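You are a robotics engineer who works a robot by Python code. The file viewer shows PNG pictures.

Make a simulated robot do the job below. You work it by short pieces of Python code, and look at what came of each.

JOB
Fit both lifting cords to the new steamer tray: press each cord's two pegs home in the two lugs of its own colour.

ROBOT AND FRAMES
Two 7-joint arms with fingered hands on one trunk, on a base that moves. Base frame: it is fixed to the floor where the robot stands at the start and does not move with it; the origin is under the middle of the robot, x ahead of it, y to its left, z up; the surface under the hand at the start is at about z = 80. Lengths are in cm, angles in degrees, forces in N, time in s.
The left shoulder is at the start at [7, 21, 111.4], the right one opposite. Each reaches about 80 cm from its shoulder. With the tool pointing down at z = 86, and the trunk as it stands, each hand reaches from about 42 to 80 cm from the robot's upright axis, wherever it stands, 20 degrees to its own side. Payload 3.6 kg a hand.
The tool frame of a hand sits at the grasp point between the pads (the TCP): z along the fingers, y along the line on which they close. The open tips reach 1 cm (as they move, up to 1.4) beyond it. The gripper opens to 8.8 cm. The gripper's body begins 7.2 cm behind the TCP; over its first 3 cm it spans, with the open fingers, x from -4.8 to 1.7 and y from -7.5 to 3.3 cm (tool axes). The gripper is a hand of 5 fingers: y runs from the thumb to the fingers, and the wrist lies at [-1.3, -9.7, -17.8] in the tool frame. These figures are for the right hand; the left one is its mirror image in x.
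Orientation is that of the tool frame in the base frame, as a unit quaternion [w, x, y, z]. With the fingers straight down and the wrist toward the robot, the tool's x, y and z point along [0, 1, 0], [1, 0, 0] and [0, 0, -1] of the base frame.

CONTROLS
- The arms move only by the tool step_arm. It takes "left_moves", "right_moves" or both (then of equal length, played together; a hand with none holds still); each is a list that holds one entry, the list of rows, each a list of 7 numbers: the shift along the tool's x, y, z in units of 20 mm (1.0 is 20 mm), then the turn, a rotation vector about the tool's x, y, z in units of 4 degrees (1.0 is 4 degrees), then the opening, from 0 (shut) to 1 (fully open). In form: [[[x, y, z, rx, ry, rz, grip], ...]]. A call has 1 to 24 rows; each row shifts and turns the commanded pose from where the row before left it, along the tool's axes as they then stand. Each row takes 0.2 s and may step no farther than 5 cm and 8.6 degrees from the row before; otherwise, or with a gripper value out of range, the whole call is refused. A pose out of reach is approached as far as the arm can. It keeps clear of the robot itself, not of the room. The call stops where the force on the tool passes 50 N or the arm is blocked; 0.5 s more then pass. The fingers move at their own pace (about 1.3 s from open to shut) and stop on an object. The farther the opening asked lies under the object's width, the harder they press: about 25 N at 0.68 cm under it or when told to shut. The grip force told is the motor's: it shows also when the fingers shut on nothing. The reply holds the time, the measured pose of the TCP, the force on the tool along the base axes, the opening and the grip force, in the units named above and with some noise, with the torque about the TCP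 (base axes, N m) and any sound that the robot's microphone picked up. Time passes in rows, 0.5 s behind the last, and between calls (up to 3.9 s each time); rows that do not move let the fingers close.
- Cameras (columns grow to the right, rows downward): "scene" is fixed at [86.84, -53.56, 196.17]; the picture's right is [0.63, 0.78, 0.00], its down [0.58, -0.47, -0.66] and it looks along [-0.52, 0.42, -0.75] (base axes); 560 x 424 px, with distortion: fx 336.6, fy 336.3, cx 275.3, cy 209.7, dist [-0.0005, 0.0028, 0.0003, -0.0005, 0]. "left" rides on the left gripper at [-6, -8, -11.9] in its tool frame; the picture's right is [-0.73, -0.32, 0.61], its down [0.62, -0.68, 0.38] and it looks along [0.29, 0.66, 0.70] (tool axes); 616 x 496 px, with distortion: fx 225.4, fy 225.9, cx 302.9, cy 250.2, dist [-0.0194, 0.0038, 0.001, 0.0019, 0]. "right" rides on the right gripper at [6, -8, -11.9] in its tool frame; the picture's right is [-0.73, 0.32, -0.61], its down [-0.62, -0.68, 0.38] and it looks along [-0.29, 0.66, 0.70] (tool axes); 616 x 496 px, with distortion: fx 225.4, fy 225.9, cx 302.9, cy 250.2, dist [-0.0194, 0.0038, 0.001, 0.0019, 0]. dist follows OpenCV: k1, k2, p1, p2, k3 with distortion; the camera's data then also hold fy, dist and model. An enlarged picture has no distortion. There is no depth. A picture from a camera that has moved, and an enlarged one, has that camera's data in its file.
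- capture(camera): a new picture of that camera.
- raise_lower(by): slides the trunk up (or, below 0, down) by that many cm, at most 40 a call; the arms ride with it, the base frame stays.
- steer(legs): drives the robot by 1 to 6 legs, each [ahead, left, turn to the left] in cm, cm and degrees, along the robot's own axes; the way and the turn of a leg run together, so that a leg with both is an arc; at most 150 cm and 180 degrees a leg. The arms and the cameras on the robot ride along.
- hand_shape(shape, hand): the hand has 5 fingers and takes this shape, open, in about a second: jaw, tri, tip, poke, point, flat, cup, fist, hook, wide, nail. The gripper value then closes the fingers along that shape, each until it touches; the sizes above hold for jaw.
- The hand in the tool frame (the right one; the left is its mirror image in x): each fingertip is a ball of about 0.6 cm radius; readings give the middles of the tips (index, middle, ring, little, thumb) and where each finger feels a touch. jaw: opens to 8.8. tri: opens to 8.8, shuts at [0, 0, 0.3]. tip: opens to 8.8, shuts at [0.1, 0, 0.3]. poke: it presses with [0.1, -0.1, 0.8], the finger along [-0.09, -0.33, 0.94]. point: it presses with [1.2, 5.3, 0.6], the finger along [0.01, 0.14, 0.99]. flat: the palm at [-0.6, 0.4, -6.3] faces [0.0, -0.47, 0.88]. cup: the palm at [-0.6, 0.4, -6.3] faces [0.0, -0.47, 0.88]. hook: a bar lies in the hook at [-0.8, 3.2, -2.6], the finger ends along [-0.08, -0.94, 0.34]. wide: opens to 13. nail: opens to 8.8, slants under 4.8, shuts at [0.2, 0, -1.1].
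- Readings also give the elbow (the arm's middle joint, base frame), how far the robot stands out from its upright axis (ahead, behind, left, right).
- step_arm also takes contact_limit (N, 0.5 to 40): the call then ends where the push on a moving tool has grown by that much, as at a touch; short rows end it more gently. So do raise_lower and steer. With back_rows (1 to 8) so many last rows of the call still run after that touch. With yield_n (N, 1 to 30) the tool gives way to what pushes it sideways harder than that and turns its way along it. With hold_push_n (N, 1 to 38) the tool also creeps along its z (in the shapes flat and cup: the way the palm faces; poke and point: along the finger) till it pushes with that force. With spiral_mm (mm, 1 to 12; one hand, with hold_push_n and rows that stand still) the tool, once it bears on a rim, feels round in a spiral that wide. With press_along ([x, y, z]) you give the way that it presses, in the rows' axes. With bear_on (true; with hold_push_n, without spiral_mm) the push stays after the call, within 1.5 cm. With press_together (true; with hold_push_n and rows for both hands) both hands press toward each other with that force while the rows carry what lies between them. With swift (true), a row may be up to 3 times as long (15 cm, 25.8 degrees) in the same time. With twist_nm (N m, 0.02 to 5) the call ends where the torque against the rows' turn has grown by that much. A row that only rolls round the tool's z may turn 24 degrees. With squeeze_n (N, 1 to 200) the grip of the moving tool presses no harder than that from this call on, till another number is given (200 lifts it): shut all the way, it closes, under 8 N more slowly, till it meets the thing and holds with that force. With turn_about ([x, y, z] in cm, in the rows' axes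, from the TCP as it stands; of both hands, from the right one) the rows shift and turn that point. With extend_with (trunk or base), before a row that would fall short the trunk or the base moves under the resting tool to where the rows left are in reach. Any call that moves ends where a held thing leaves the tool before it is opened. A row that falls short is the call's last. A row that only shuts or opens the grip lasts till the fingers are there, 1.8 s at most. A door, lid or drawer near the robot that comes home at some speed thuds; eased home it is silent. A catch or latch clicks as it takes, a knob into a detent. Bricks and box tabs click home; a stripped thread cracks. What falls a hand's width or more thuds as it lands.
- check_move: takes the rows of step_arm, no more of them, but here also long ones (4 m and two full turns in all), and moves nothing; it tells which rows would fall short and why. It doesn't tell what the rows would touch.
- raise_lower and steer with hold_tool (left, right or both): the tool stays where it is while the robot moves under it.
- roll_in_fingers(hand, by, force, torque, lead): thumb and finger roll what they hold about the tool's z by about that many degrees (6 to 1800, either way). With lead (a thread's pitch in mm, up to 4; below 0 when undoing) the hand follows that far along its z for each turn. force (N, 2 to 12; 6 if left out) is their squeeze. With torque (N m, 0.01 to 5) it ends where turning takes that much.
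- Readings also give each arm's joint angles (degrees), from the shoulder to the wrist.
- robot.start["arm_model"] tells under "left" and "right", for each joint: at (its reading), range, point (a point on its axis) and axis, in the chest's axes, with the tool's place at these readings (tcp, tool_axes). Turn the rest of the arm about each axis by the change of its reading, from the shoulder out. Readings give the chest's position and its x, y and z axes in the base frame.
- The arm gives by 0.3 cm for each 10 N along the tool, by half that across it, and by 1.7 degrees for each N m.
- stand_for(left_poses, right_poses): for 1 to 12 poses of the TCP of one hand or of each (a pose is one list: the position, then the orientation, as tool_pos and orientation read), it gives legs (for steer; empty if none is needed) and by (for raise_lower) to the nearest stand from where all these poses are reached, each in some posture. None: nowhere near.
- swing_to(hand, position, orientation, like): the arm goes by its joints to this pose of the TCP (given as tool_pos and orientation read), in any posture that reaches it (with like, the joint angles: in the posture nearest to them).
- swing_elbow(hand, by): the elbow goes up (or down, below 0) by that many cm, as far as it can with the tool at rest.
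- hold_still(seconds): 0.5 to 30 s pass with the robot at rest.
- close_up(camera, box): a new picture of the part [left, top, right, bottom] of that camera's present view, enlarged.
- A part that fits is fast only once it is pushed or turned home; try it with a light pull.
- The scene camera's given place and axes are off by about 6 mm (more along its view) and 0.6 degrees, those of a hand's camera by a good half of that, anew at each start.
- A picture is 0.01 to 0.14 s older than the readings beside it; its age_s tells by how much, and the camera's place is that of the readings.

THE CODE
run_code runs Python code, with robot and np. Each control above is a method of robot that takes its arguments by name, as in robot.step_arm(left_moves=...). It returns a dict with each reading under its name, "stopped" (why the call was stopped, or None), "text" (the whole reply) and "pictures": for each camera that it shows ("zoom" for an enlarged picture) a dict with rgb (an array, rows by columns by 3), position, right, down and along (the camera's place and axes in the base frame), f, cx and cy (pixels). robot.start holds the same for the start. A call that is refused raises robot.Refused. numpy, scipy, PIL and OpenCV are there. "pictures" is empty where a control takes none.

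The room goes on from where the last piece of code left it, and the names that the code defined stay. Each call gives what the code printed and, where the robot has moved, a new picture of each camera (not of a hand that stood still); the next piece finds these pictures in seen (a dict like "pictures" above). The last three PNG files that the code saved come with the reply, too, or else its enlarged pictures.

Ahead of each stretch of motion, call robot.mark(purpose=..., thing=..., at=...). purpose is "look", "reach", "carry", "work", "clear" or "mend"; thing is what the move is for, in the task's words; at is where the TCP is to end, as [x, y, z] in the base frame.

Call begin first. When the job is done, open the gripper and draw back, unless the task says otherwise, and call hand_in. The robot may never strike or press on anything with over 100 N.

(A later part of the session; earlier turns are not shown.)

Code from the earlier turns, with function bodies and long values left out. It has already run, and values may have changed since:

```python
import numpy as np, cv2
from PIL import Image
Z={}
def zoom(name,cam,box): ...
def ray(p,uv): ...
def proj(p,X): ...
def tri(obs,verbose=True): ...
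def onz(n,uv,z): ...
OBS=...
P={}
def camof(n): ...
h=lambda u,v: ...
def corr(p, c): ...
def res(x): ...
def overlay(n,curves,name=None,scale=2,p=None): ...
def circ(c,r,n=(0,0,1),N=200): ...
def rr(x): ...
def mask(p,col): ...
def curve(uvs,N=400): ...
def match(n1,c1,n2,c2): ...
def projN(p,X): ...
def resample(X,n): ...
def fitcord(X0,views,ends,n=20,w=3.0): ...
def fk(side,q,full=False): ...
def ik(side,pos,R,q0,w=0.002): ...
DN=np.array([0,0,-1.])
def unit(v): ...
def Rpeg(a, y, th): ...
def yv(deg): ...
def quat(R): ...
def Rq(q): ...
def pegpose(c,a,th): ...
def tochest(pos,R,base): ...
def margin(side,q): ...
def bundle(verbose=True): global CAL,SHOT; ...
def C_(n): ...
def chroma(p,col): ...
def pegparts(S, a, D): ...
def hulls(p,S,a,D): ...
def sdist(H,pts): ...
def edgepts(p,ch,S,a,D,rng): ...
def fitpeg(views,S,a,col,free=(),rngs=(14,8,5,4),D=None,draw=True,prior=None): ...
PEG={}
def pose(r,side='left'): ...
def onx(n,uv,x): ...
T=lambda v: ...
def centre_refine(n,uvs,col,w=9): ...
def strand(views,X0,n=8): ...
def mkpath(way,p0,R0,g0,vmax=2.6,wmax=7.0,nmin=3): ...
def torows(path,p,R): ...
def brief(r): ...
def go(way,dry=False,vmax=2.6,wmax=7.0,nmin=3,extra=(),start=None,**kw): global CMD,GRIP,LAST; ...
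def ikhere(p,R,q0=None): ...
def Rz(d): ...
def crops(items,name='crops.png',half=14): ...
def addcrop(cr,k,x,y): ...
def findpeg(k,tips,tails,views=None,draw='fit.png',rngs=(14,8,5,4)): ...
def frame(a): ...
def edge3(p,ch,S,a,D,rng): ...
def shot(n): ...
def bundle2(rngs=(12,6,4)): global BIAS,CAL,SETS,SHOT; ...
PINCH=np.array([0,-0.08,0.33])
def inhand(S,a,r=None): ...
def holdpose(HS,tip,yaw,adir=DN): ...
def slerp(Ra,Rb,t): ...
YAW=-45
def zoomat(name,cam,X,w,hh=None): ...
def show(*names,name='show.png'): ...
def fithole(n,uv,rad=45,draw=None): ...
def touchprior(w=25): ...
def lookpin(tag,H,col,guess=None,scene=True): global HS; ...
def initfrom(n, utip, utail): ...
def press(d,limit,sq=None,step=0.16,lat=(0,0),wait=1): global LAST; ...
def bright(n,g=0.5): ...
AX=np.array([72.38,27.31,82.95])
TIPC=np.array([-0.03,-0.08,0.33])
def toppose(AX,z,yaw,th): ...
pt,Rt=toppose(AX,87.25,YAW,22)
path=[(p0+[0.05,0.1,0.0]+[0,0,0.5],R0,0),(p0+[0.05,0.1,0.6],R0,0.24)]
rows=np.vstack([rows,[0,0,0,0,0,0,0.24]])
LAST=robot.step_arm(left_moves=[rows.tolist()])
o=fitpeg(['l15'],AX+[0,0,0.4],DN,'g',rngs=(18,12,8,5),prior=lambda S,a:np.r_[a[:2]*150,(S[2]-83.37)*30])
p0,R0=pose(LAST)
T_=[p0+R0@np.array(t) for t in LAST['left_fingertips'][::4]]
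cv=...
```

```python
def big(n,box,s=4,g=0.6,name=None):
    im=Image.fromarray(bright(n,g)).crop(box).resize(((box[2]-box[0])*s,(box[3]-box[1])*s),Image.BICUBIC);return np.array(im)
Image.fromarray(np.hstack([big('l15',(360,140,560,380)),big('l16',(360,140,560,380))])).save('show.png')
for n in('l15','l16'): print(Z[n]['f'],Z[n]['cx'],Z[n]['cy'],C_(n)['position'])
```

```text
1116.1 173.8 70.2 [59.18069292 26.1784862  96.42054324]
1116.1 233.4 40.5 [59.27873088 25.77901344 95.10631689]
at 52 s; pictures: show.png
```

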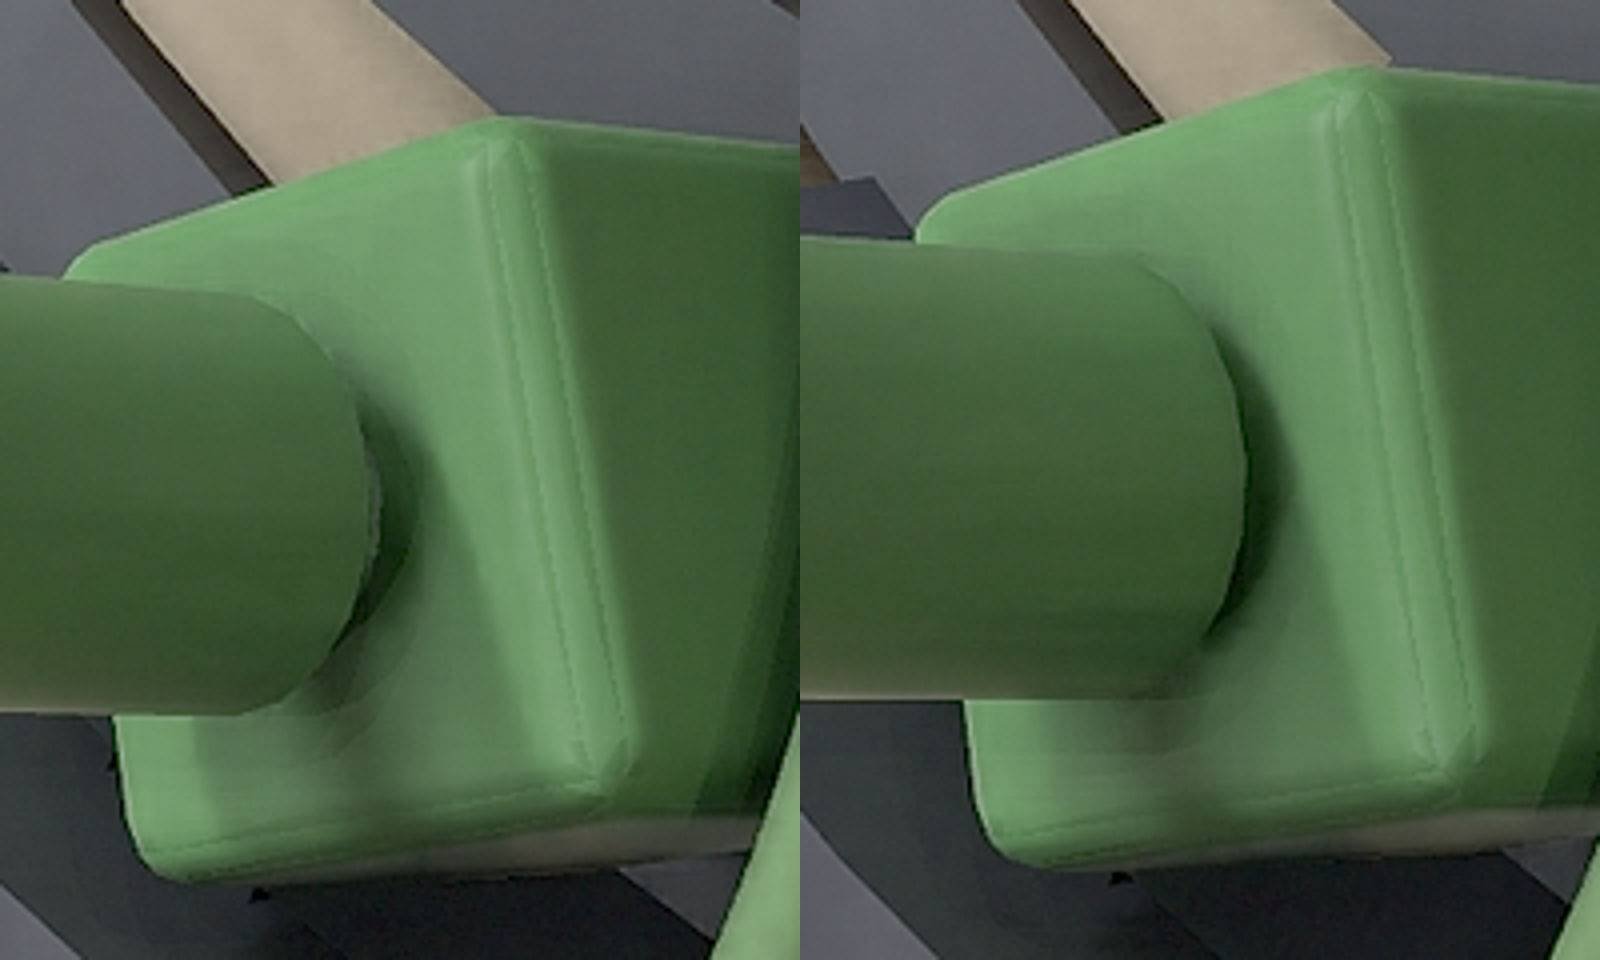

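```python
GRIP=0.0
press(1.2,17,sq=18,step=0.12,wait=2,lat=(-0.05,0.05))
zoomat('l17','left',AX+[0,0,2.5],62);zoomat('s17','scene',AX+[0,0,2],30,24)
Image.fromarray(np.hstack([bright('l17',0.7),np.pad(Z['s17']['rgb'],((0,80),(0,0),(0,0)))])).save('show.png')
Image.fromarray(np.hstack([big('l16',(360,140,560,380)),big('l17',(360,140,560,380))])).save('show2.png')
```

```text
stopped: None | t 55.0 | pos [72.68, 26.96, 85.84] | F [-3.2, -1.6, 29.9] T [0.09, -0.07, 0.08] | w 0.02 gf 4.5 | q [94.6, 61.6, -122.7, 85.6, 86.3, -18.3, -23.2] | chest z 116.28
    left_fingertips: [[-0.12, 0.74, 0.44], [0.69, -0.28, -4.37], [2.07, -0.41, -4.98], [3.11, -0.72, -5.57], [0.68, -1.13, 0.18]]
    left_touch: [[-0.17, 0.35, 0.5], -, -, -, [0.53, -0.91, 0.5]]
    left joints allow a turn about the tool's z of: [0.0, 0.0]
    heard: snap
at 55 s; pictures: scene, left, show.png, show2.png
```

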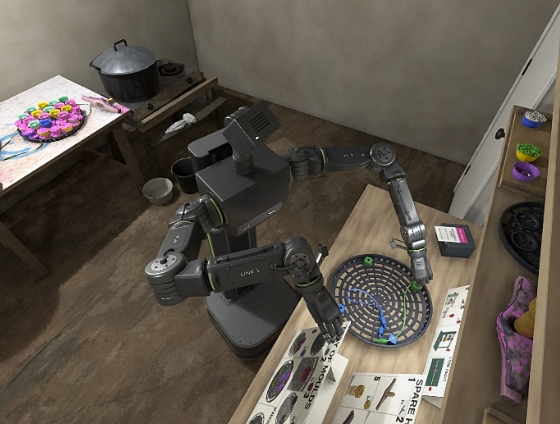

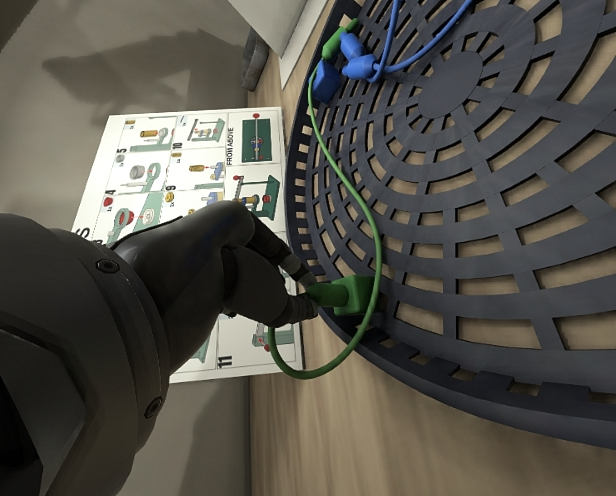

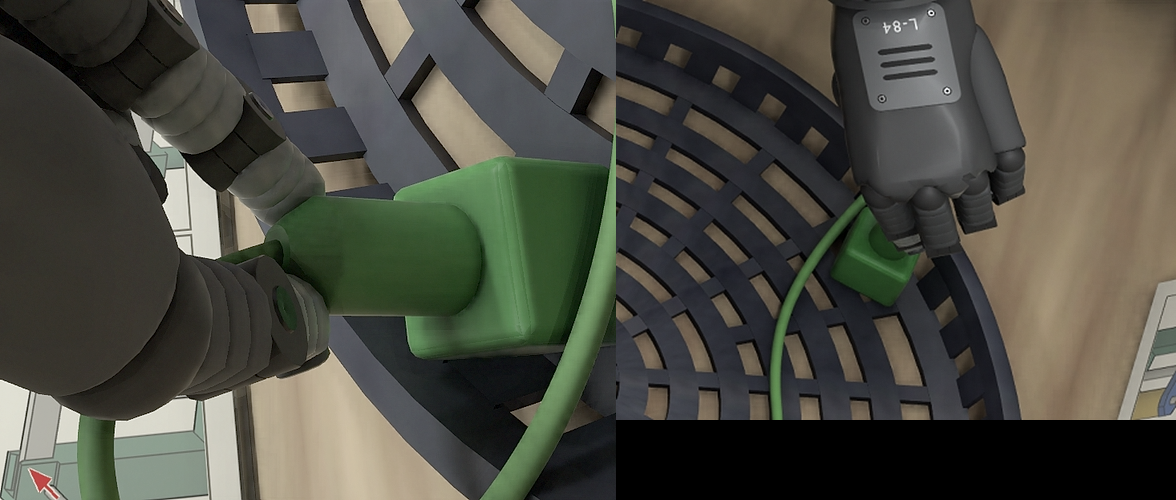

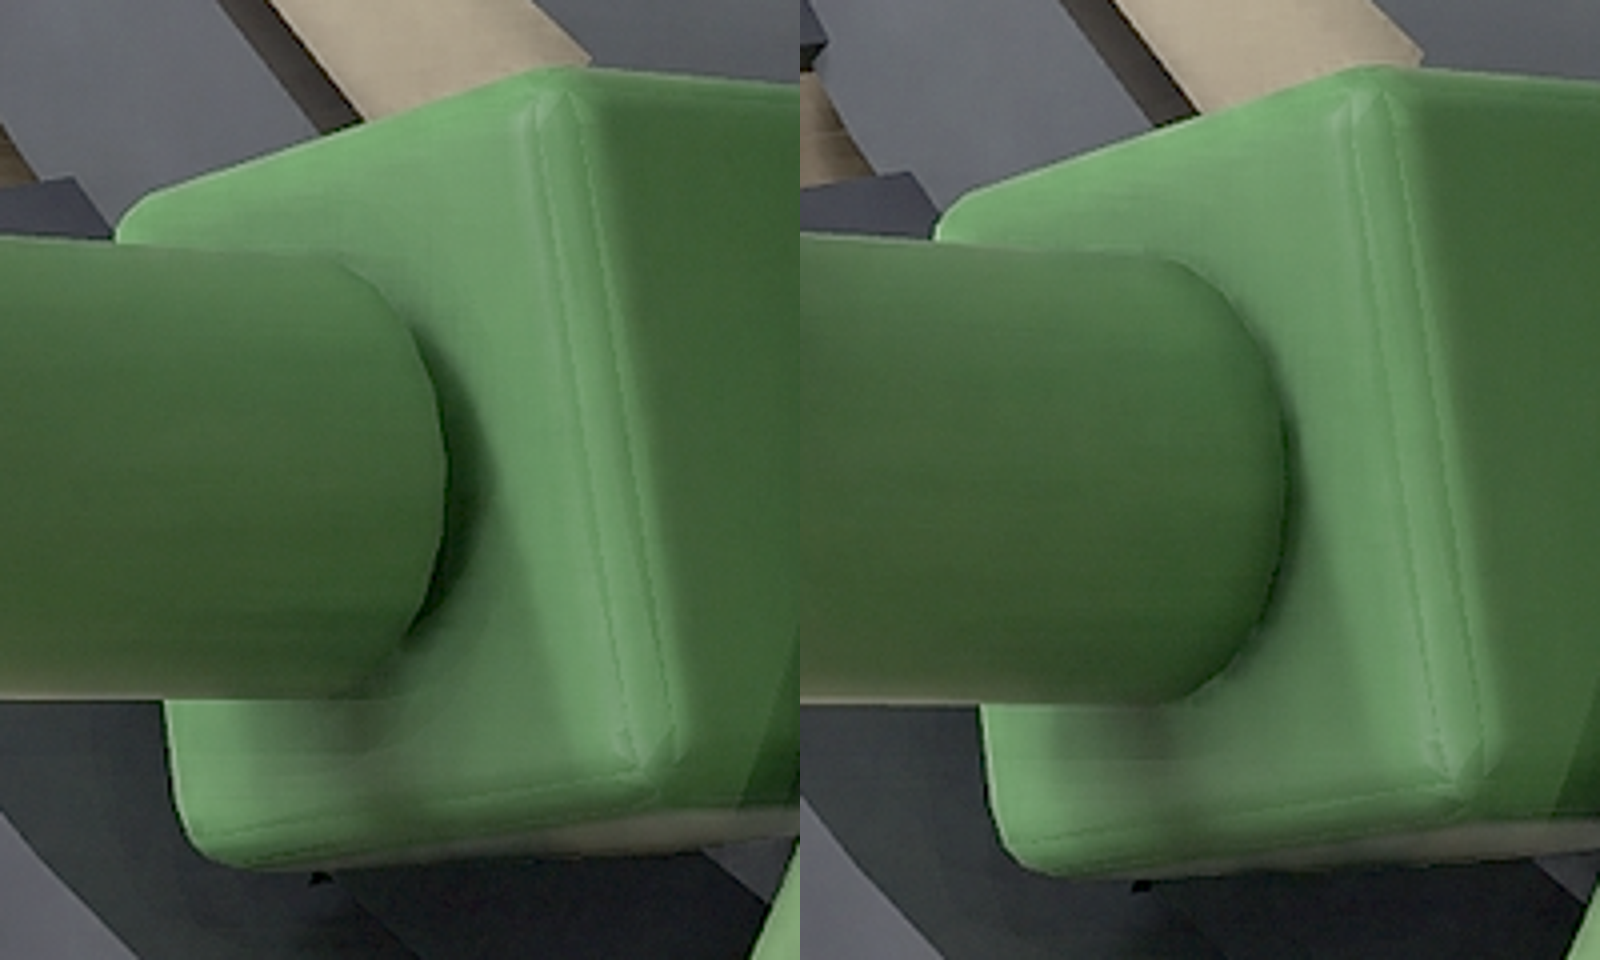

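```python
p0,R0=pose(LAST)
hdir=unit([0.707,0.707,0])
robot.mark(purpose='clear',thing='green peg',at=(p0+[0,0,4.5]-2.5*hdir).round(1).tolist())
# commanded pose lies about 1.7 cm under the measured one
path=[(p0+[0,0,0.7],R0,0.0),(p0+[0,0,1.5],R0,0.0),(p0+[-0.1,0.1,2.4],R0,0.15),(p0+[-0.1,0.1,3.2],R0,0.25),(p0+[0,0,4.2]-0.6*hdir,R0,0.25),(p0+[0,0,5.3]-1.6*hdir,R0,0.25),(p0+[0,0,6.2]-2.6*hdir,R0,0.25)]
LAST=robot.step_arm(left_moves=[torows(path,p0,R0).tolist()],squeeze_n=10);GRIP=0.25;brief(LAST)
zoomat('l18','left',AX+[0,0,2.5],62)
zoom('s18','scene',[350,265,440,360]);zoom('r18','right',[20,130,150,260]);zoom('l18b','left',[280,0,460,190])
show('l18','l18b');show('s18','r18',name='show2.png')
```

```text
stopped: None | t 57.2 | pos [70.89, 25.31, 90.35] | F [0.2, -0.2, 0.4] T [-0.02, -0.01, 0.01] | w 2.16 gf 0.0 | q [101.4, 67.1, -120.8, 96.7, 78.1, -27.7, -14.5] | chest z 116.3
    left_fingertips: [[-0.04, 1.67, 0.39], [0.71, -0.31, -4.03], [2.16, -0.57, -4.68], [3.0, -0.69, -5.16], [-0.05, -1.82, 0.17]]
    left joints allow a turn about the tool's z of: [0.0, 0.0]
s18 (420, 560, 3) 1487.3 -249.2 -244.5
r18 (500, 616, 3) 842.8 1143.8 463.8
l18b (500, 616, 3) 576.9 134.0 654.5
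at 57 s; pictures: scene, right, left, l18b.png, show.png, show2.png
```

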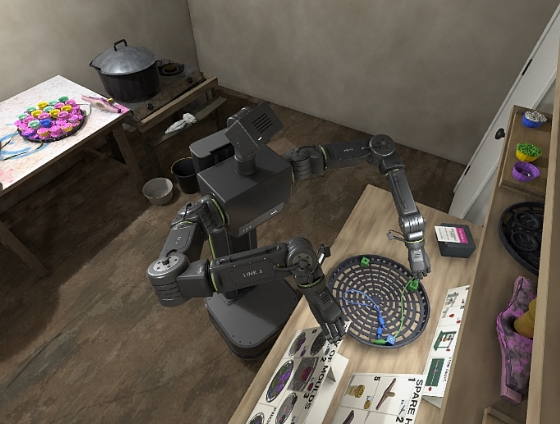

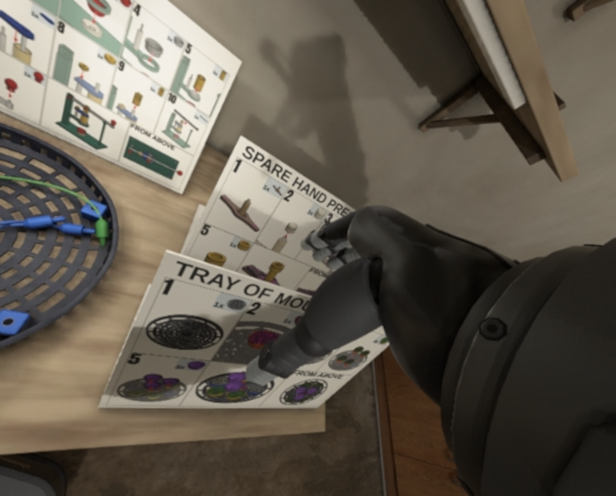

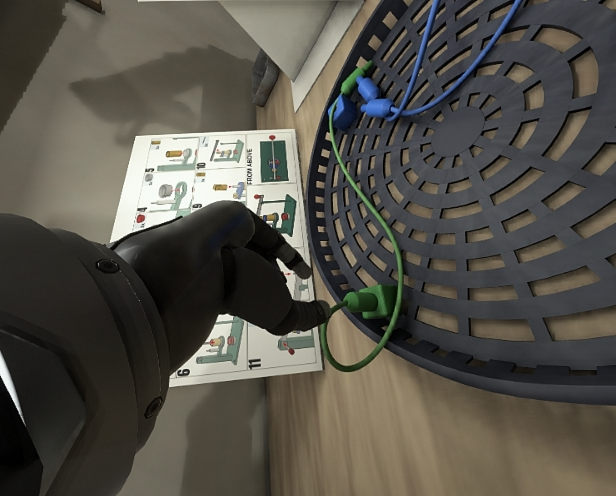

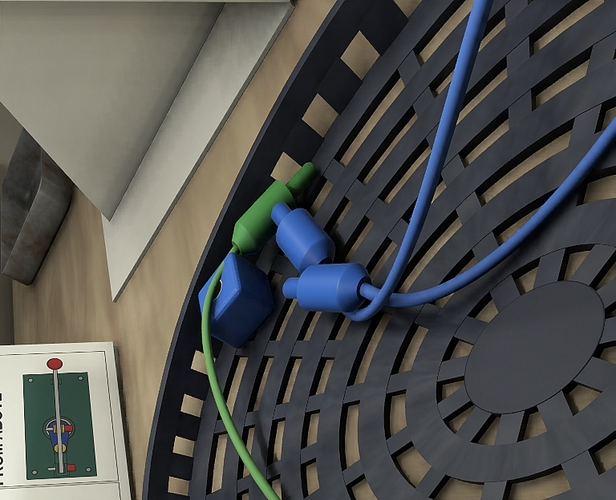

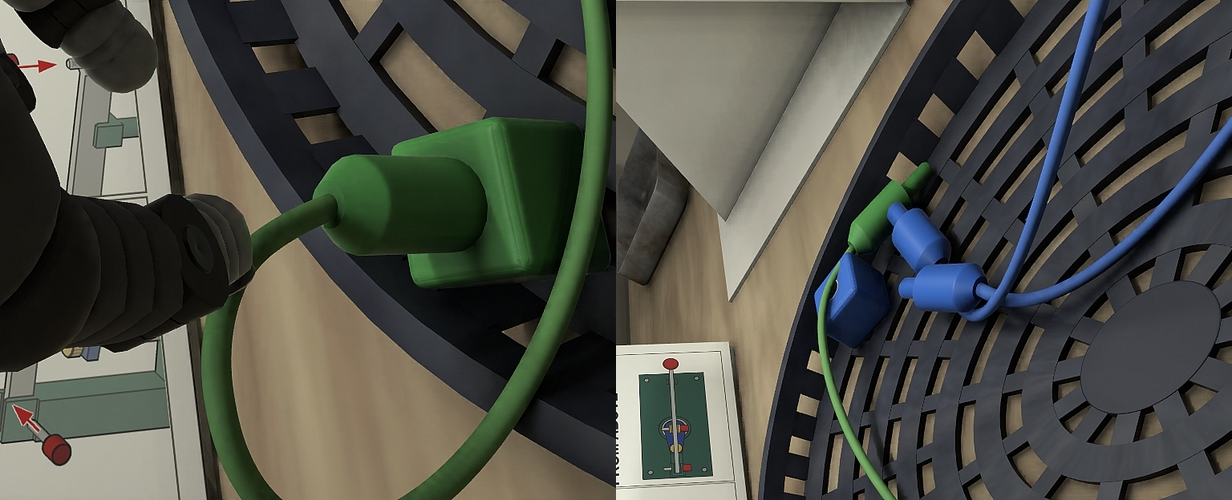

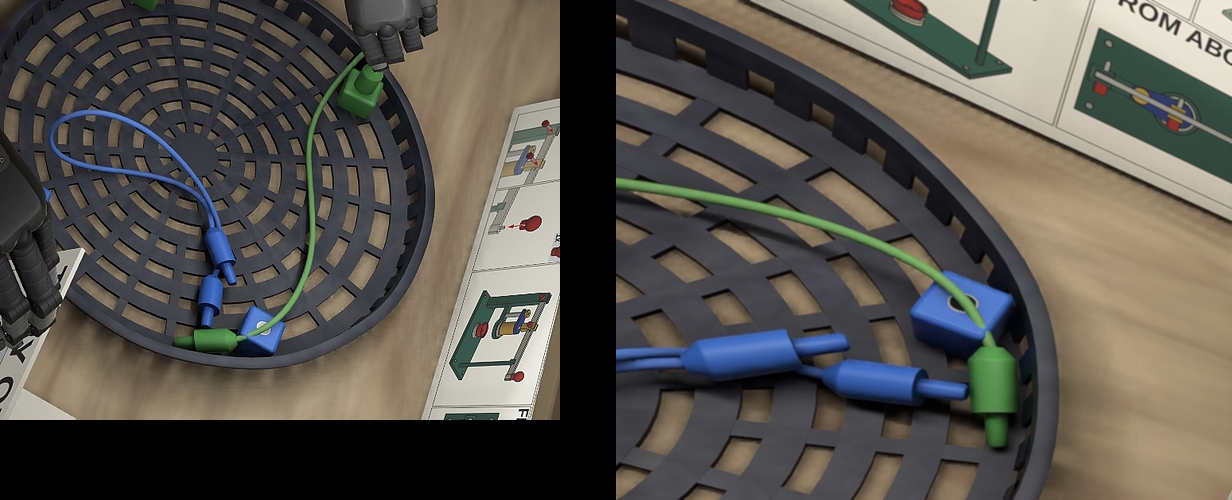

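```python
zoom('s18b','scene',[360,305,420,355]);zoom('r18b','right',[40,175,135,255])
findpeg('gA',[('l18b',(310,167)),('s18',(176,342)),('r18',(380,443))],[('l18b',(238,247)),('s18',(238,338)),('r18',(373,349))],views=['l18b','s18b','r18b'])
for k,S,a in(('bB',[75.4,2.3,81.7],[0.39,-0.9,0.22]),('bA',[74.4,6.3,81.7],[0.85,-0.52,0.04])):
    o=fitpeg(['l18b','s18b','r18b'],S,a,'b',rngs=(20,14,8,5),draw=f'fit_{k}.png');PEG[k]=o[:2];print(k,o[0].round(2),o[1].round(2),o[3:])
cl=centre_refine('l18b',[(233,254),(216,280),(206,315),(209,365),(222,408),(243,450),(272,496)],'g',9)
cr=centre_refine('r18',[(371,343),(355,308),(325,278),(270,247),(190,218),(100,196),(6,185)],'g',9)
cs=centre_refine('s18',[(241,338),(265,329),(290,307),(306,270),(313,230),(310,180),(312,140),(325,102)],'g',6)
X0=np.array([[78.3,1.8,82.7],[79.5,4,83.2],[79.4,7,83],[78.3,10,82.3],[76.5,13,81.6],[75,15,81.2]])
ST=strand([('l18b',cl),('r18',cr),('s18',cs)],X0,n=7);L=np.r_[0,np.cumsum(np.linalg.norm(np.diff(ST,axis=0),axis=1))]
print(np.c_[L,ST][::3].round(2))
print('B2',tri([(C_('r18'),(347,303)),(C_('s18'),(263,327))]),onz(C_('s18'),(263,327),83),onz(C_('r18'),(347,303),83))
```

```text
s18b (420, 560, 3) 2828.0 -684.3 -801.4
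r18b (500, 616, 3) 1374.1 1652.2 471.8
gA hand [75.57 -1.73 80.82] [78.44  1.28 82.45] [0.13, 0.05, 0.1] [0.16, 0.18, 0.05] | fit S [76.59 -0.76 81.33] a [-0.641 -0.642 -0.421] tip [75.57 -1.78 80.65] tail [78.52  1.17 82.59] ([65, 86, 86], 0.980883476833718)
bB [75.62  1.73 81.71] [ 0.5  -0.85  0.17] ([51, 77, 86], 1.3792674057603307)
bA [74.11  5.97 82.45] [ 0.9  -0.32  0.3 ] ([42, 32, 11], 1.1171290840841466)
res 0.997276718180239
[[ 0.   78.81  1.69 82.67]
 [ 1.13 79.19  2.71 82.96]
 [ 2.11 79.43  3.64 83.12]
 [ 3.05 79.54  4.57 83.16]
 [ 4.05 79.53  5.57 83.09]
 [ 5.19 79.4   6.69 82.92]
 [ 6.49 79.15  7.94 82.68]
 [ 7.84 78.76  9.21 82.43]
 [ 9.19 78.26 10.44 82.2 ]
 [10.45 77.67 11.55 82.04]
 [11.57 77.06 12.48 81.96]
 [12.47 76.53 13.2  81.92]
 [13.06 76.17 13.67 81.88]
 [13.3  76.08 13.85 81.79]]
B2 (array([79.25807101,  3.17130725, 83.20353263]), [0.03, 0.03]) [79.24835536  3.31198964 83.        ] [79.32735813  3.21999657 83.        ]
at 57 s; pictures: fit.png, fit_bB.png, fit_bA.png
```

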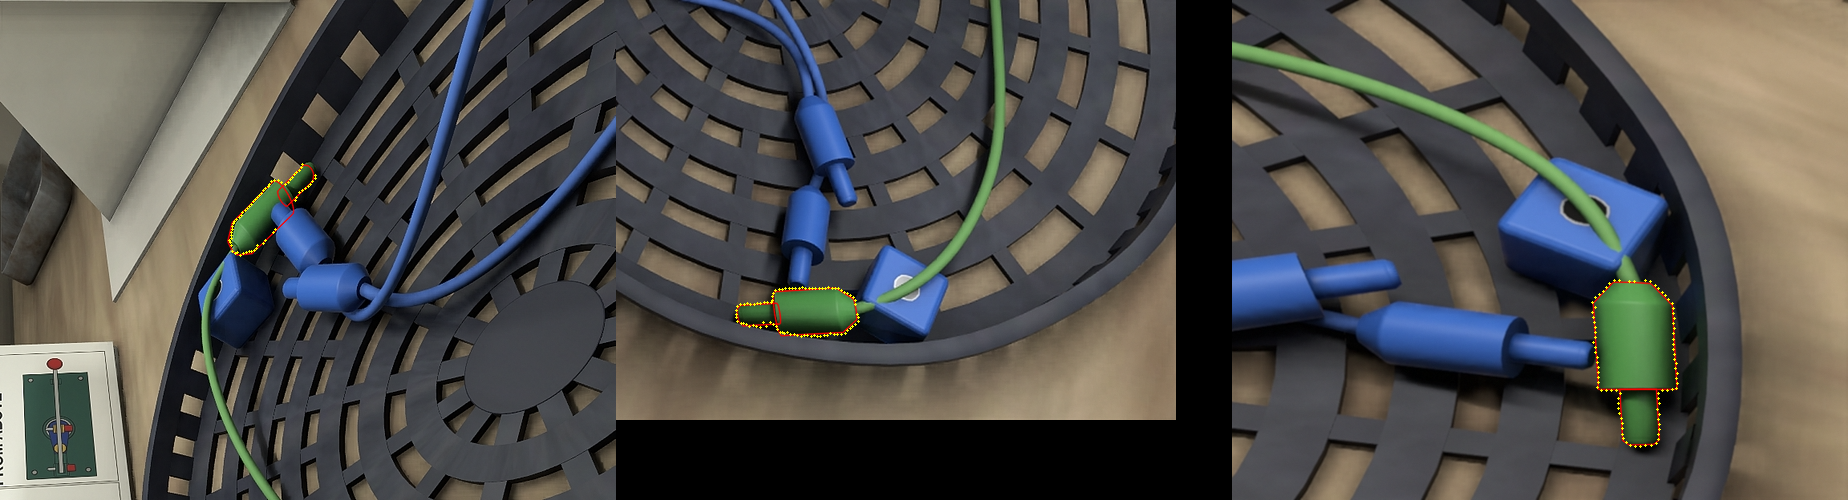

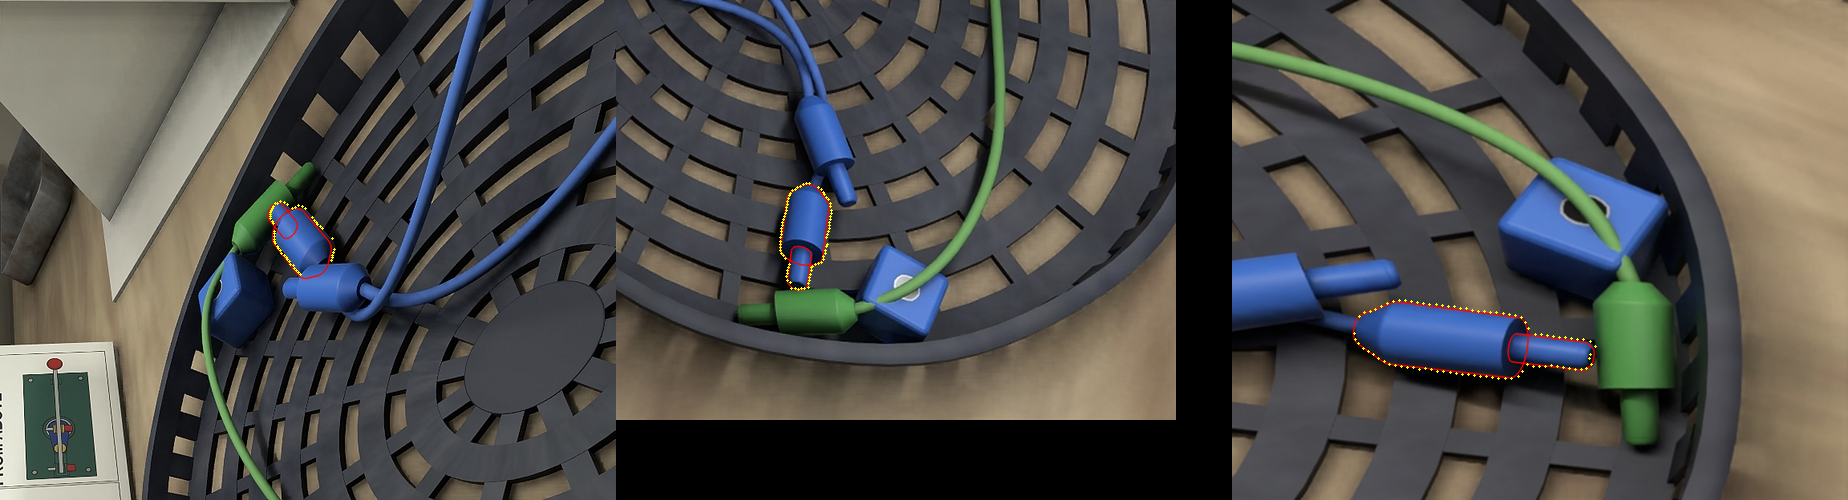

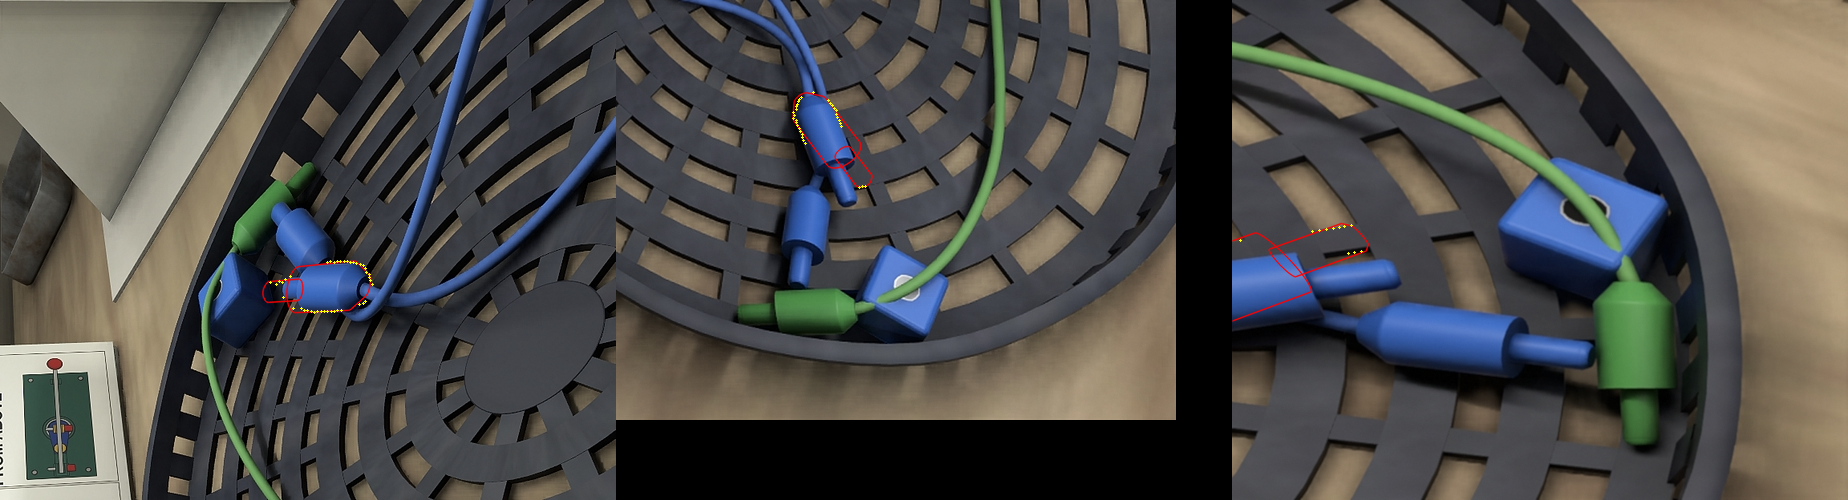

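```python
i=np.argmin(np.abs(ST[:,1]-6.8));CP=ST[i];CD=unit(ST[i-2]-ST[i+2]);ch_=unit([CD[0],CD[1],0]);print(CP,CD)
Rc=Rpeg(ch_,np.cross(ch_,DN),75)
tgt=CP-[0,0,0.4]-Rc@TIPC
p0,R0=pose(LAST)
way=[(np.array([75,15,90.5]),slerp(R0,Rc,0.65),0.22),(tgt+[0,0.2,3.2],Rc,0.18),(tgt,Rc,0.18)]
path=go(way,dry=True)
for p in([78.8,4.5,91.3],[76.7,12.5,92.8],[75.5,18.3,84]): print(ikhere(np.array(p),Rc))
```

```text
[79.39714555  6.69344822 82.91957667] [ 0.153333   -0.97364399  0.16883833]
14 rows
every row is in reach
left fingertips at the last pose, as now bent (base frame): [[81.0, 7.0, 82.4], [78.7, 8.5, 86.4], [78.2, 10.0, 86.7], [77.9, 10.9, 87.0], [77.5, 6.4, 82.6]]
(array([  90.,   36., -105.,   82.,   61.,  -46.,   76.]), np.float64(0.0), np.float64(35.0))
(array([  94.,   48., -108.,   88.,   66.,  -43.,   68.]), np.float64(0.0), np.float64(38.0))
(array([  82.,   52., -106.,   82.,   62.,  -32.,   63.]), np.float64(0.0), np.float64(41.0))
at 57 s; pictures: scene
```

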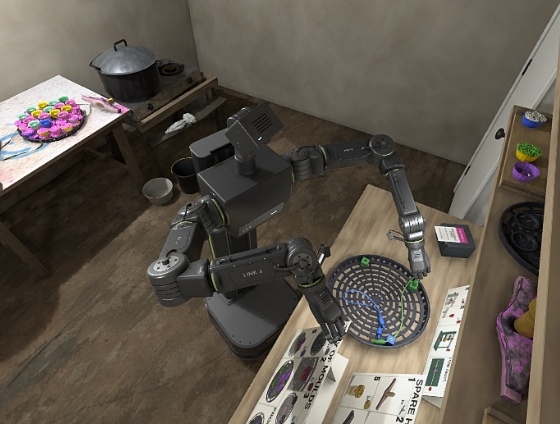

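```python
robot.mark(purpose='reach',thing='green cord',at=tgt.round(1).tolist())
r=go(way,vmax=2.2,extra=(0.0,0.0),squeeze_n=10)
zoomat('l19','left',CP+[-0.5,-2.5,0],85);zoomat('s19','scene',CP,30,24);show('l19','s19')
```

```text
stopped: None | t 62.9 | pos [79.24, 6.71, 82.61] | F [0.5, -0.4, 0.4] T [0.01, -0.02, 0.0] | w 0.0 gf 9.9 | q [81.5, 34.6, -107.7, 74.3, 55.2, -35.9, 77.2] | chest z 116.24
    left_mean force: [0.08, 0.06, 0.0]
    left_fingertips: [[-0.25, 0.19, 0.32], [0.71, -0.31, -4.73], [2.1, -0.6, -5.24], [3.04, -0.7, -5.69], [0.09, -0.23, 0.3]]
    left joints allow a turn about the tool's z of: [20.0, -80.0]
err [-0.22 -0.11 -0.22] [ 0.   0.  -0.1]
at 63 s; pictures: scene, left, show.png
```

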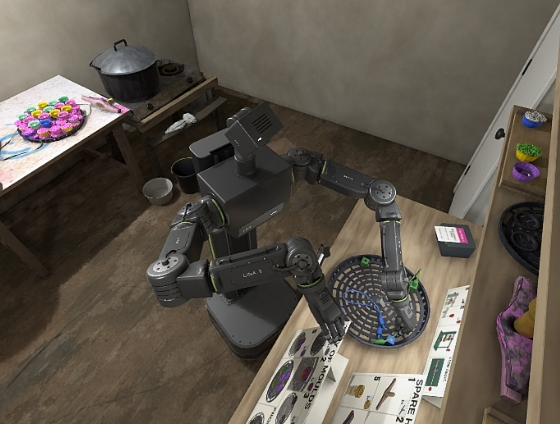

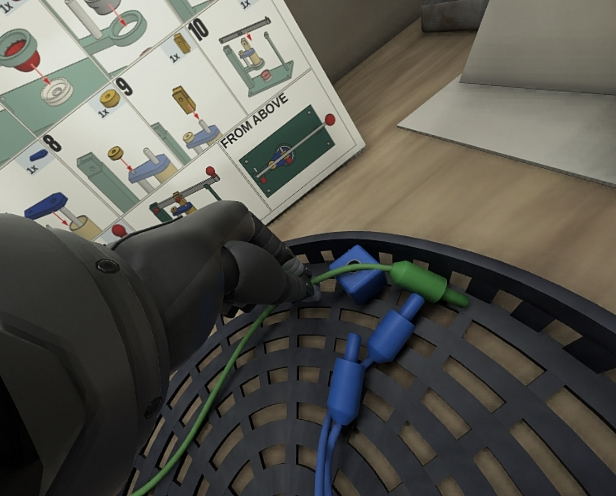

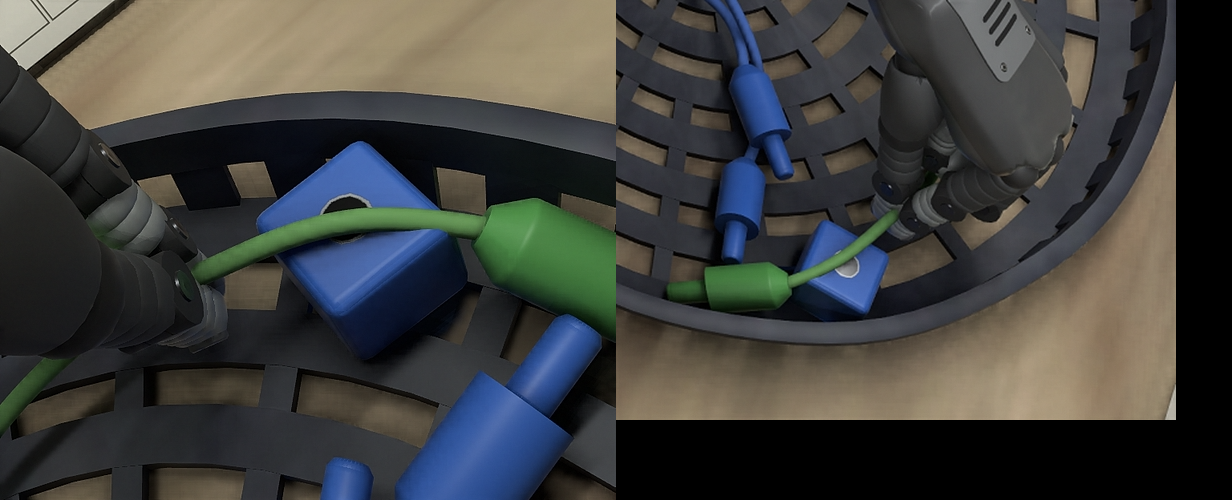

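```python
robot.mark(purpose='carry',thing='green cord',at=[75.5,18.3,83.6])
r=go([(np.array([79.2,5.6,86.0]),Rc,0),(np.array([78.7,4.8,90.5]),Rc,0),(np.array([78.0,7.0,93.0]),Rc,0),(np.array([76.6,12.8,92.3]),Rc,0)],vmax=1.6)
zoomat('l20','left',[76.5,9.5,86],95);zoomat('s20','scene',[76,9,86],50,40);zoomat('r20','right',[76,9,85],60);show('l20','s20','r20')
```

```text
stopped: None | t 66.2 | pos [76.68, 12.89, 92.44] | F [0.7, 0.3, 0.1] T [0.0, -0.02, 0.0] | w 0.0 gf 10.1 | q [93.8, 49.0, -107.3, 88.8, 66.0, -43.3, 67.5] | chest z 116.03
    left_fingertips: [[-0.25, 0.19, 0.32], [0.63, -0.08, -4.87], [2.15, -0.4, -5.46], [3.05, -0.42, -6.06], [0.09, -0.23, 0.3]]
    left joints allow a turn about the tool's z of: [20.0, -90.0]
err [0.08 0.09 0.14] [0.1 0.4 0.2]
at 66 s; pictures: scene, left, show.png
```

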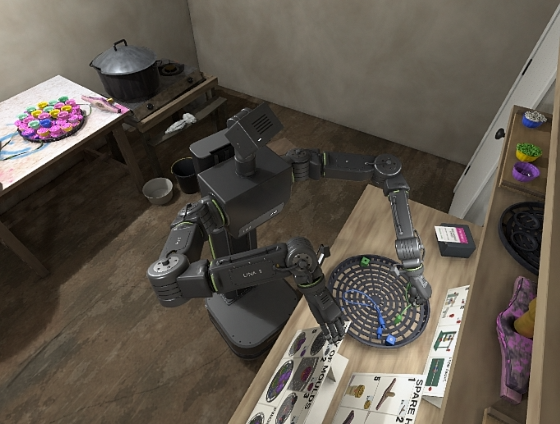

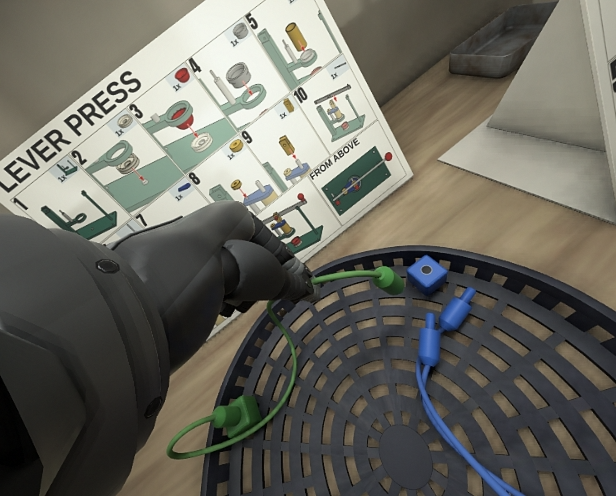

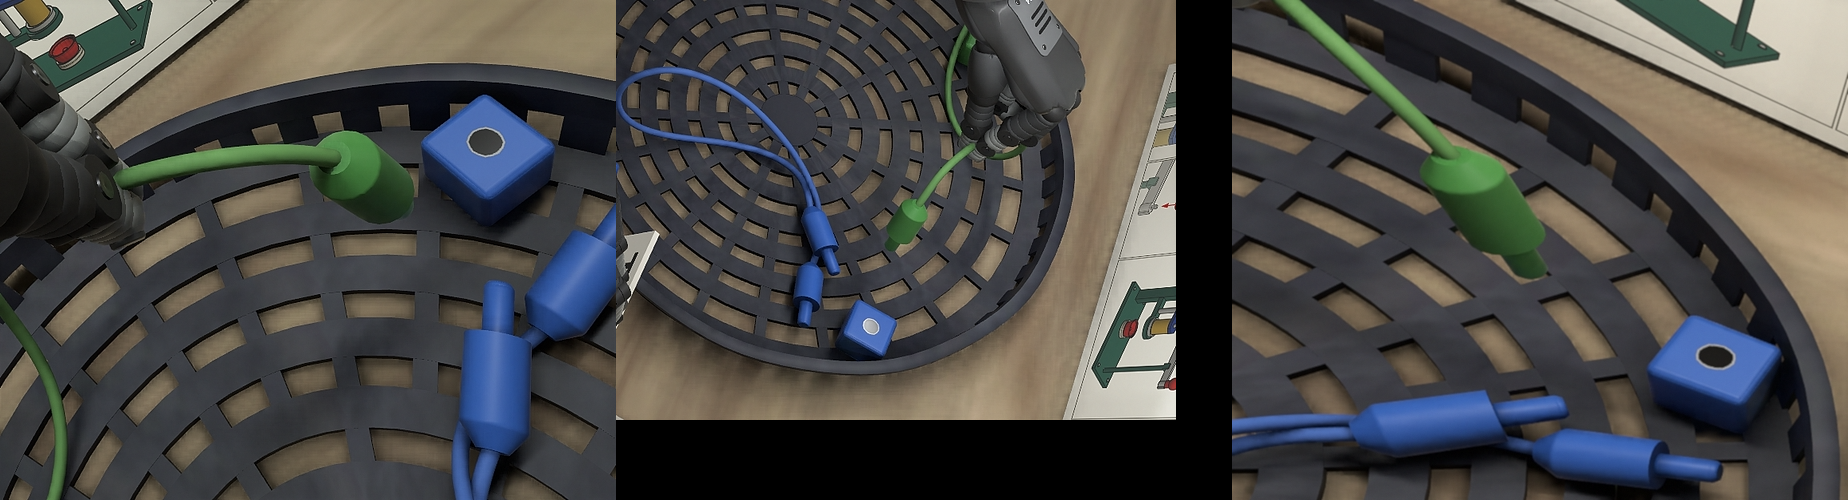

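```python
findpeg('gA',[('s20',(274,251)),('r20',(300,272))],[('l20',(340,155)),('s20',(302,203)),('r20',(215,155))],views=['l20','s20','r20'],draw=False)
u1,_=fithole('l20',(485,142));u2,_=fithole('r20',(482,356));B2,e=tri([(C_('l20'),u1),(C_('r20'),u2),(C_('s20'),(255,326))]);print('B2',B2,e)
OBS['B2m']=[('l20',tuple(u1)),('r20',tuple(u2)),('s20',(255,326))];P['B2m']=B2
for k,tips,tails in(('bA',[('l20',(500,285)),('s20',(219,271)),('r20',(333,406))],[('l20',(493,451)),('s20',(197,208)),('r20',(120,430))]),('bB',[('s20',(188,323)),('r20',(487,471))],[('l20',(534,330)),('s20',(196,263)),('r20',(303,448))])):
    findpeg(k,tips,tails,views=['l20','s20','r20'],draw=False)
```

```text
gA hand [77.21  6.9  85.46] [76.75  7.98 90.34] [0.01, 0.01] [0.11, 0.11, 0.03] | fit S [77.04  7.2  87.28] a [ 0.049 -0.299 -0.953] tip [77.11  6.73 85.76] tail [76.89  8.1  90.14] ([49, 72, 72], 0.9474156544109823)
l20 hole [485.2 141.6] [27.7 35.4] 72
r20 hole [483.3 356.3] [23.6 37.8] 72
B2 [79.27675274  3.31127275 82.78951179] [0.11, 0.08, 0.08]
bA hand [75.43  4.87 81.71] [71.57  7.2  81.63] [0.13, 0.12, 0.15] [0.2, 0.19, 0.08] | fit S [74.02  5.66 81.66] a [ 0.867 -0.498  0.018] tip [75.41  4.86 81.69] tail [71.42  7.15 81.61] ([75, 70, 57], 0.9897733663053002)
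bB hand [76.39  0.44 82.09] [74.08  4.53 80.95] [0.09, 0.09] [0.05, 0.09, 0.12] | fit S [75.57  1.7  81.77] a [ 0.52  -0.841  0.149] tip [76.4   0.35 82.01] tail [74.    4.22 81.32] ([29, 68, 85], 0.9223039958649977)
at 66 s; pictures: none, as the robot has not moved
```

```python
R1=Rpeg(ch_,np.cross(ch_,DN),70)
r=go([(np.array([76.0,14.9,88.3]),Rc,0),(np.array([75.7,17.0,85.6]),slerp(Rc,R1,0.5),0),(np.array([75.4,18.5,83.2]),R1,0)],vmax=1.4)
zoomat('l21','left',[76,12,82],110);zoomat('s21','scene',[76,13,82],45,36);zoomat('r21','right',[76,11,82],55);show('l21','s21','r21')
```

```text
stopped: None | t 68.8 | pos [75.49, 18.61, 83.16] | F [-0.3, 0.2, -0.5] T [0.02, -0.01, -0.03] | w 0.0 gf 10.5 | q [81.1, 53.5, -108.4, 81.0, 66.7, -24.4, 60.8] | chest z 116.52
    left_fingertips: [[-0.25, 0.19, 0.32], [0.63, -0.08, -4.87], [2.15, -0.4, -5.46], [3.05, -0.42, -6.06], [0.09, -0.23, 0.3]]
    left joints allow a turn about the tool's z of: [0.0, -100.0]
err [ 0.09  0.11 -0.04] [ 0.1 -0.4 -0.1]
at 69 s; pictures: scene, left, show.png
```

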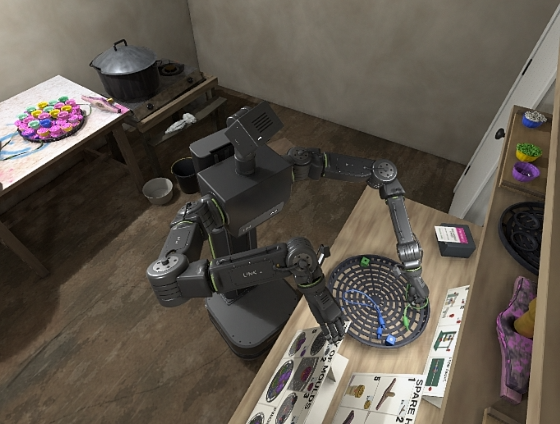

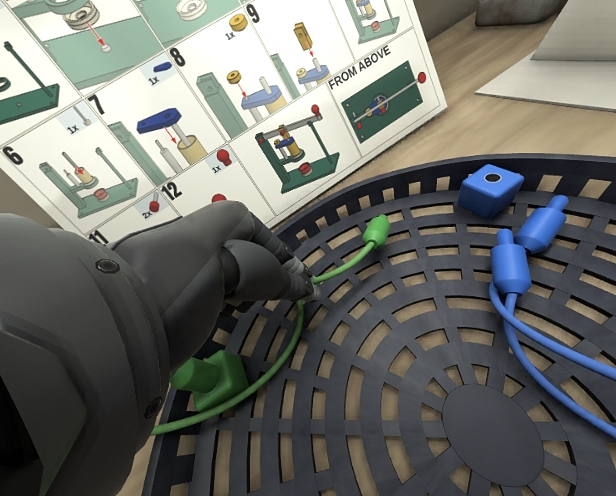

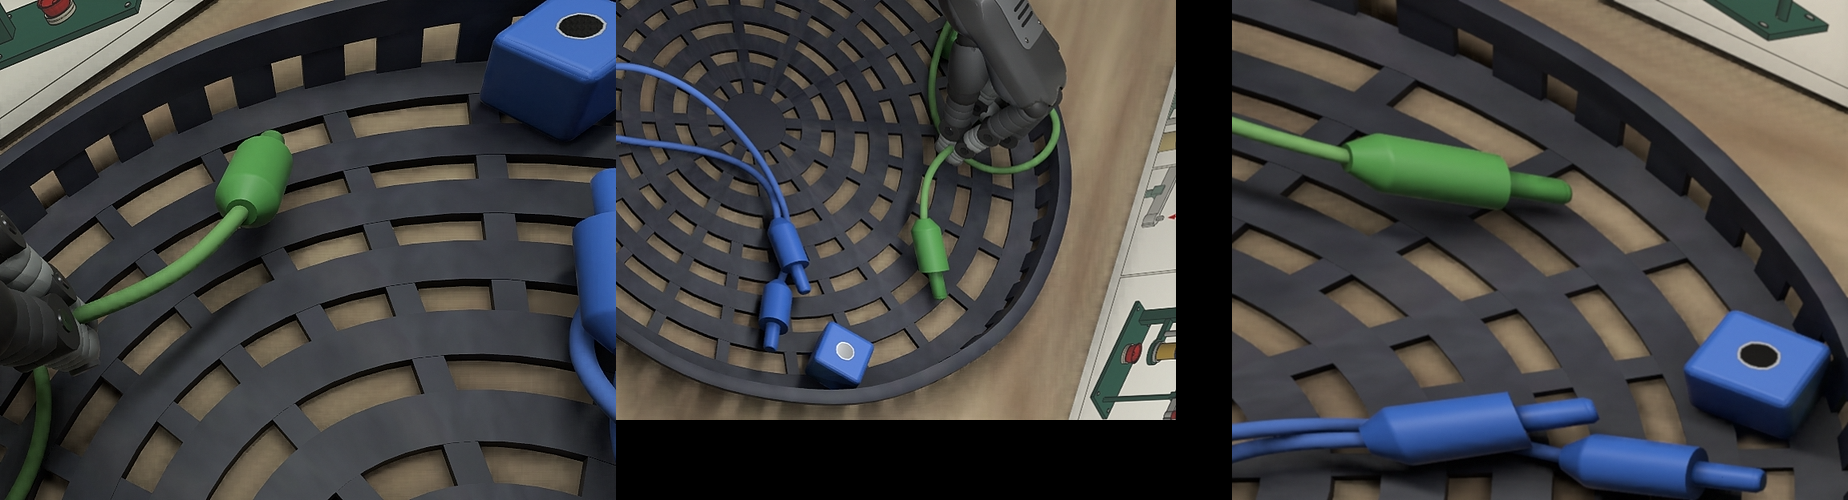

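```python
S,a=findpeg('gA',[('l21',(272,140)),('s21',(323,296)),('r21',(337,191))],[('l21',(243,212)),('s21',(309,219)),('r21',(118,155))],draw=False)
for th in(47,52,57):
    c,Rg=pegpose(S-1.35*a,a,th);pg=c-Rg@PINCH;print(th,pg.round(2),ikhere(pg,Rg),'cam',(pg+Rg@[-6,-8,-11.9]).round(1),'little',(pg+Rg@[3.3,0,-3.6]).round(1),'flange',(pg+Rg@[1.3,-7.5,-14]).round(1))
for k in('bA','bB'):
    S_,a_=PEG[k];c,R_=pegpose(S_-1.35*a_,a_,52);print(k,ikhere(c,R_),'cam',(c+R_@[-6,-8,-11.9]).round(1))
```

```text
gA hand [80.75 11.02 81.28] [77.31 13.24 83.  ] [0.07, 0.12, 0.15] [0.14, 0.15, 0.07] | fit S [79.58 11.77 81.84] a [ 0.781 -0.483 -0.397] tip [80.83 11.   81.2 ] tail [77.24 13.22 83.03] ([64, 88, 80], 0.9220876614536841)
47 [78.47 12.55 82.68] (array([  78.,   33., -105.,   76.,   40.,  -67.,  129.]), np.float64(0.0), np.float64(14.0)) cam [75.7  4.9 95.9] little [74.8 14.8 85. ] flange [69.5  9.3 95.4]
52 [78.49 12.54 82.69] (array([  81.,   29., -108.,   73.,   46.,  -69.,  125.]), np.float64(0.0), np.float64(12.0)) cam [76.7  4.3 95.7] little [75.  14.7 85.3] flange [70.5  8.7 95.9]
57 [78.52 12.52 82.7 ] (array([  83.,   26., -110.,   68.,   52.,  -70.,  120.]), np.float64(0.0), np.float64(11.0)) cam [77.6  3.7 95.4] little [75.2 14.5 85.7] flange [71.5  8.  96.3]
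bA (array([ 61.,  37., -92.,  97.,  10., -75., 152.]), np.float64(0.0), np.float64(6.0)) cam [66.4  0.8 94.7]
bB (array([ 46.,  40., -71.,  91.,   7., -40., 124.]), np.float64(0.0), np.float64(41.0)) cam [65.7  2.5 94.1]
at 69 s; pictures: none, as the robot has not moved
```

```python
ah=unit([a[0],a[1],0]);aexp=unit(ah+[0,0,-0.25])
c,Rg=pegpose([78.4,12.5,81.6],aexp,49);pg=c-Rg@PINCH;pre=pg+[0,0,3.8]-ah*0.6
robot.mark(purpose='reach',thing='green peg',at=pg.round(1).tolist())
p0,R0=pose(LAST)
LAST=robot.step_arm(left_moves=[[[0,0,0,0,0,0,0.25]]]);GRIP=0.25
r=go([(p0+[0.2,-0.6,2.2],slerp(R0,Rg,0.15),0.36),(pre,Rg,0.36)],start=(p0,R0))
zoomat('l22','left',c,75);zoomat('s22','scene',c+[-2,3,0],45,36);zoomat('r22','right',c,55);show('l22','s22','r22')
```

```text
stopped: None | t 72.8 | pos [77.74, 13.06, 85.78] | F [0.1, -0.5, 0.4] T [0.04, 0.01, 0.04] | w 3.14 gf 0.1 | q [75.0, 40.5, -95.7, 87.7, 32.2, -69.4, 131.9] | chest z 116.48
    left_fingertips: [[-0.05, 2.22, 0.25], [0.69, -0.3, -4.02], [2.07, -0.56, -4.64], [2.98, -0.72, -5.12], [0.03, -2.24, 0.21]]
    left joints allow a turn about the tool's z of: [170.0, -90.0]
err [-0.06  0.1   0.09] [-0.1  0.4 -0.2]
at 73 s; pictures: scene, left, show.png
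```

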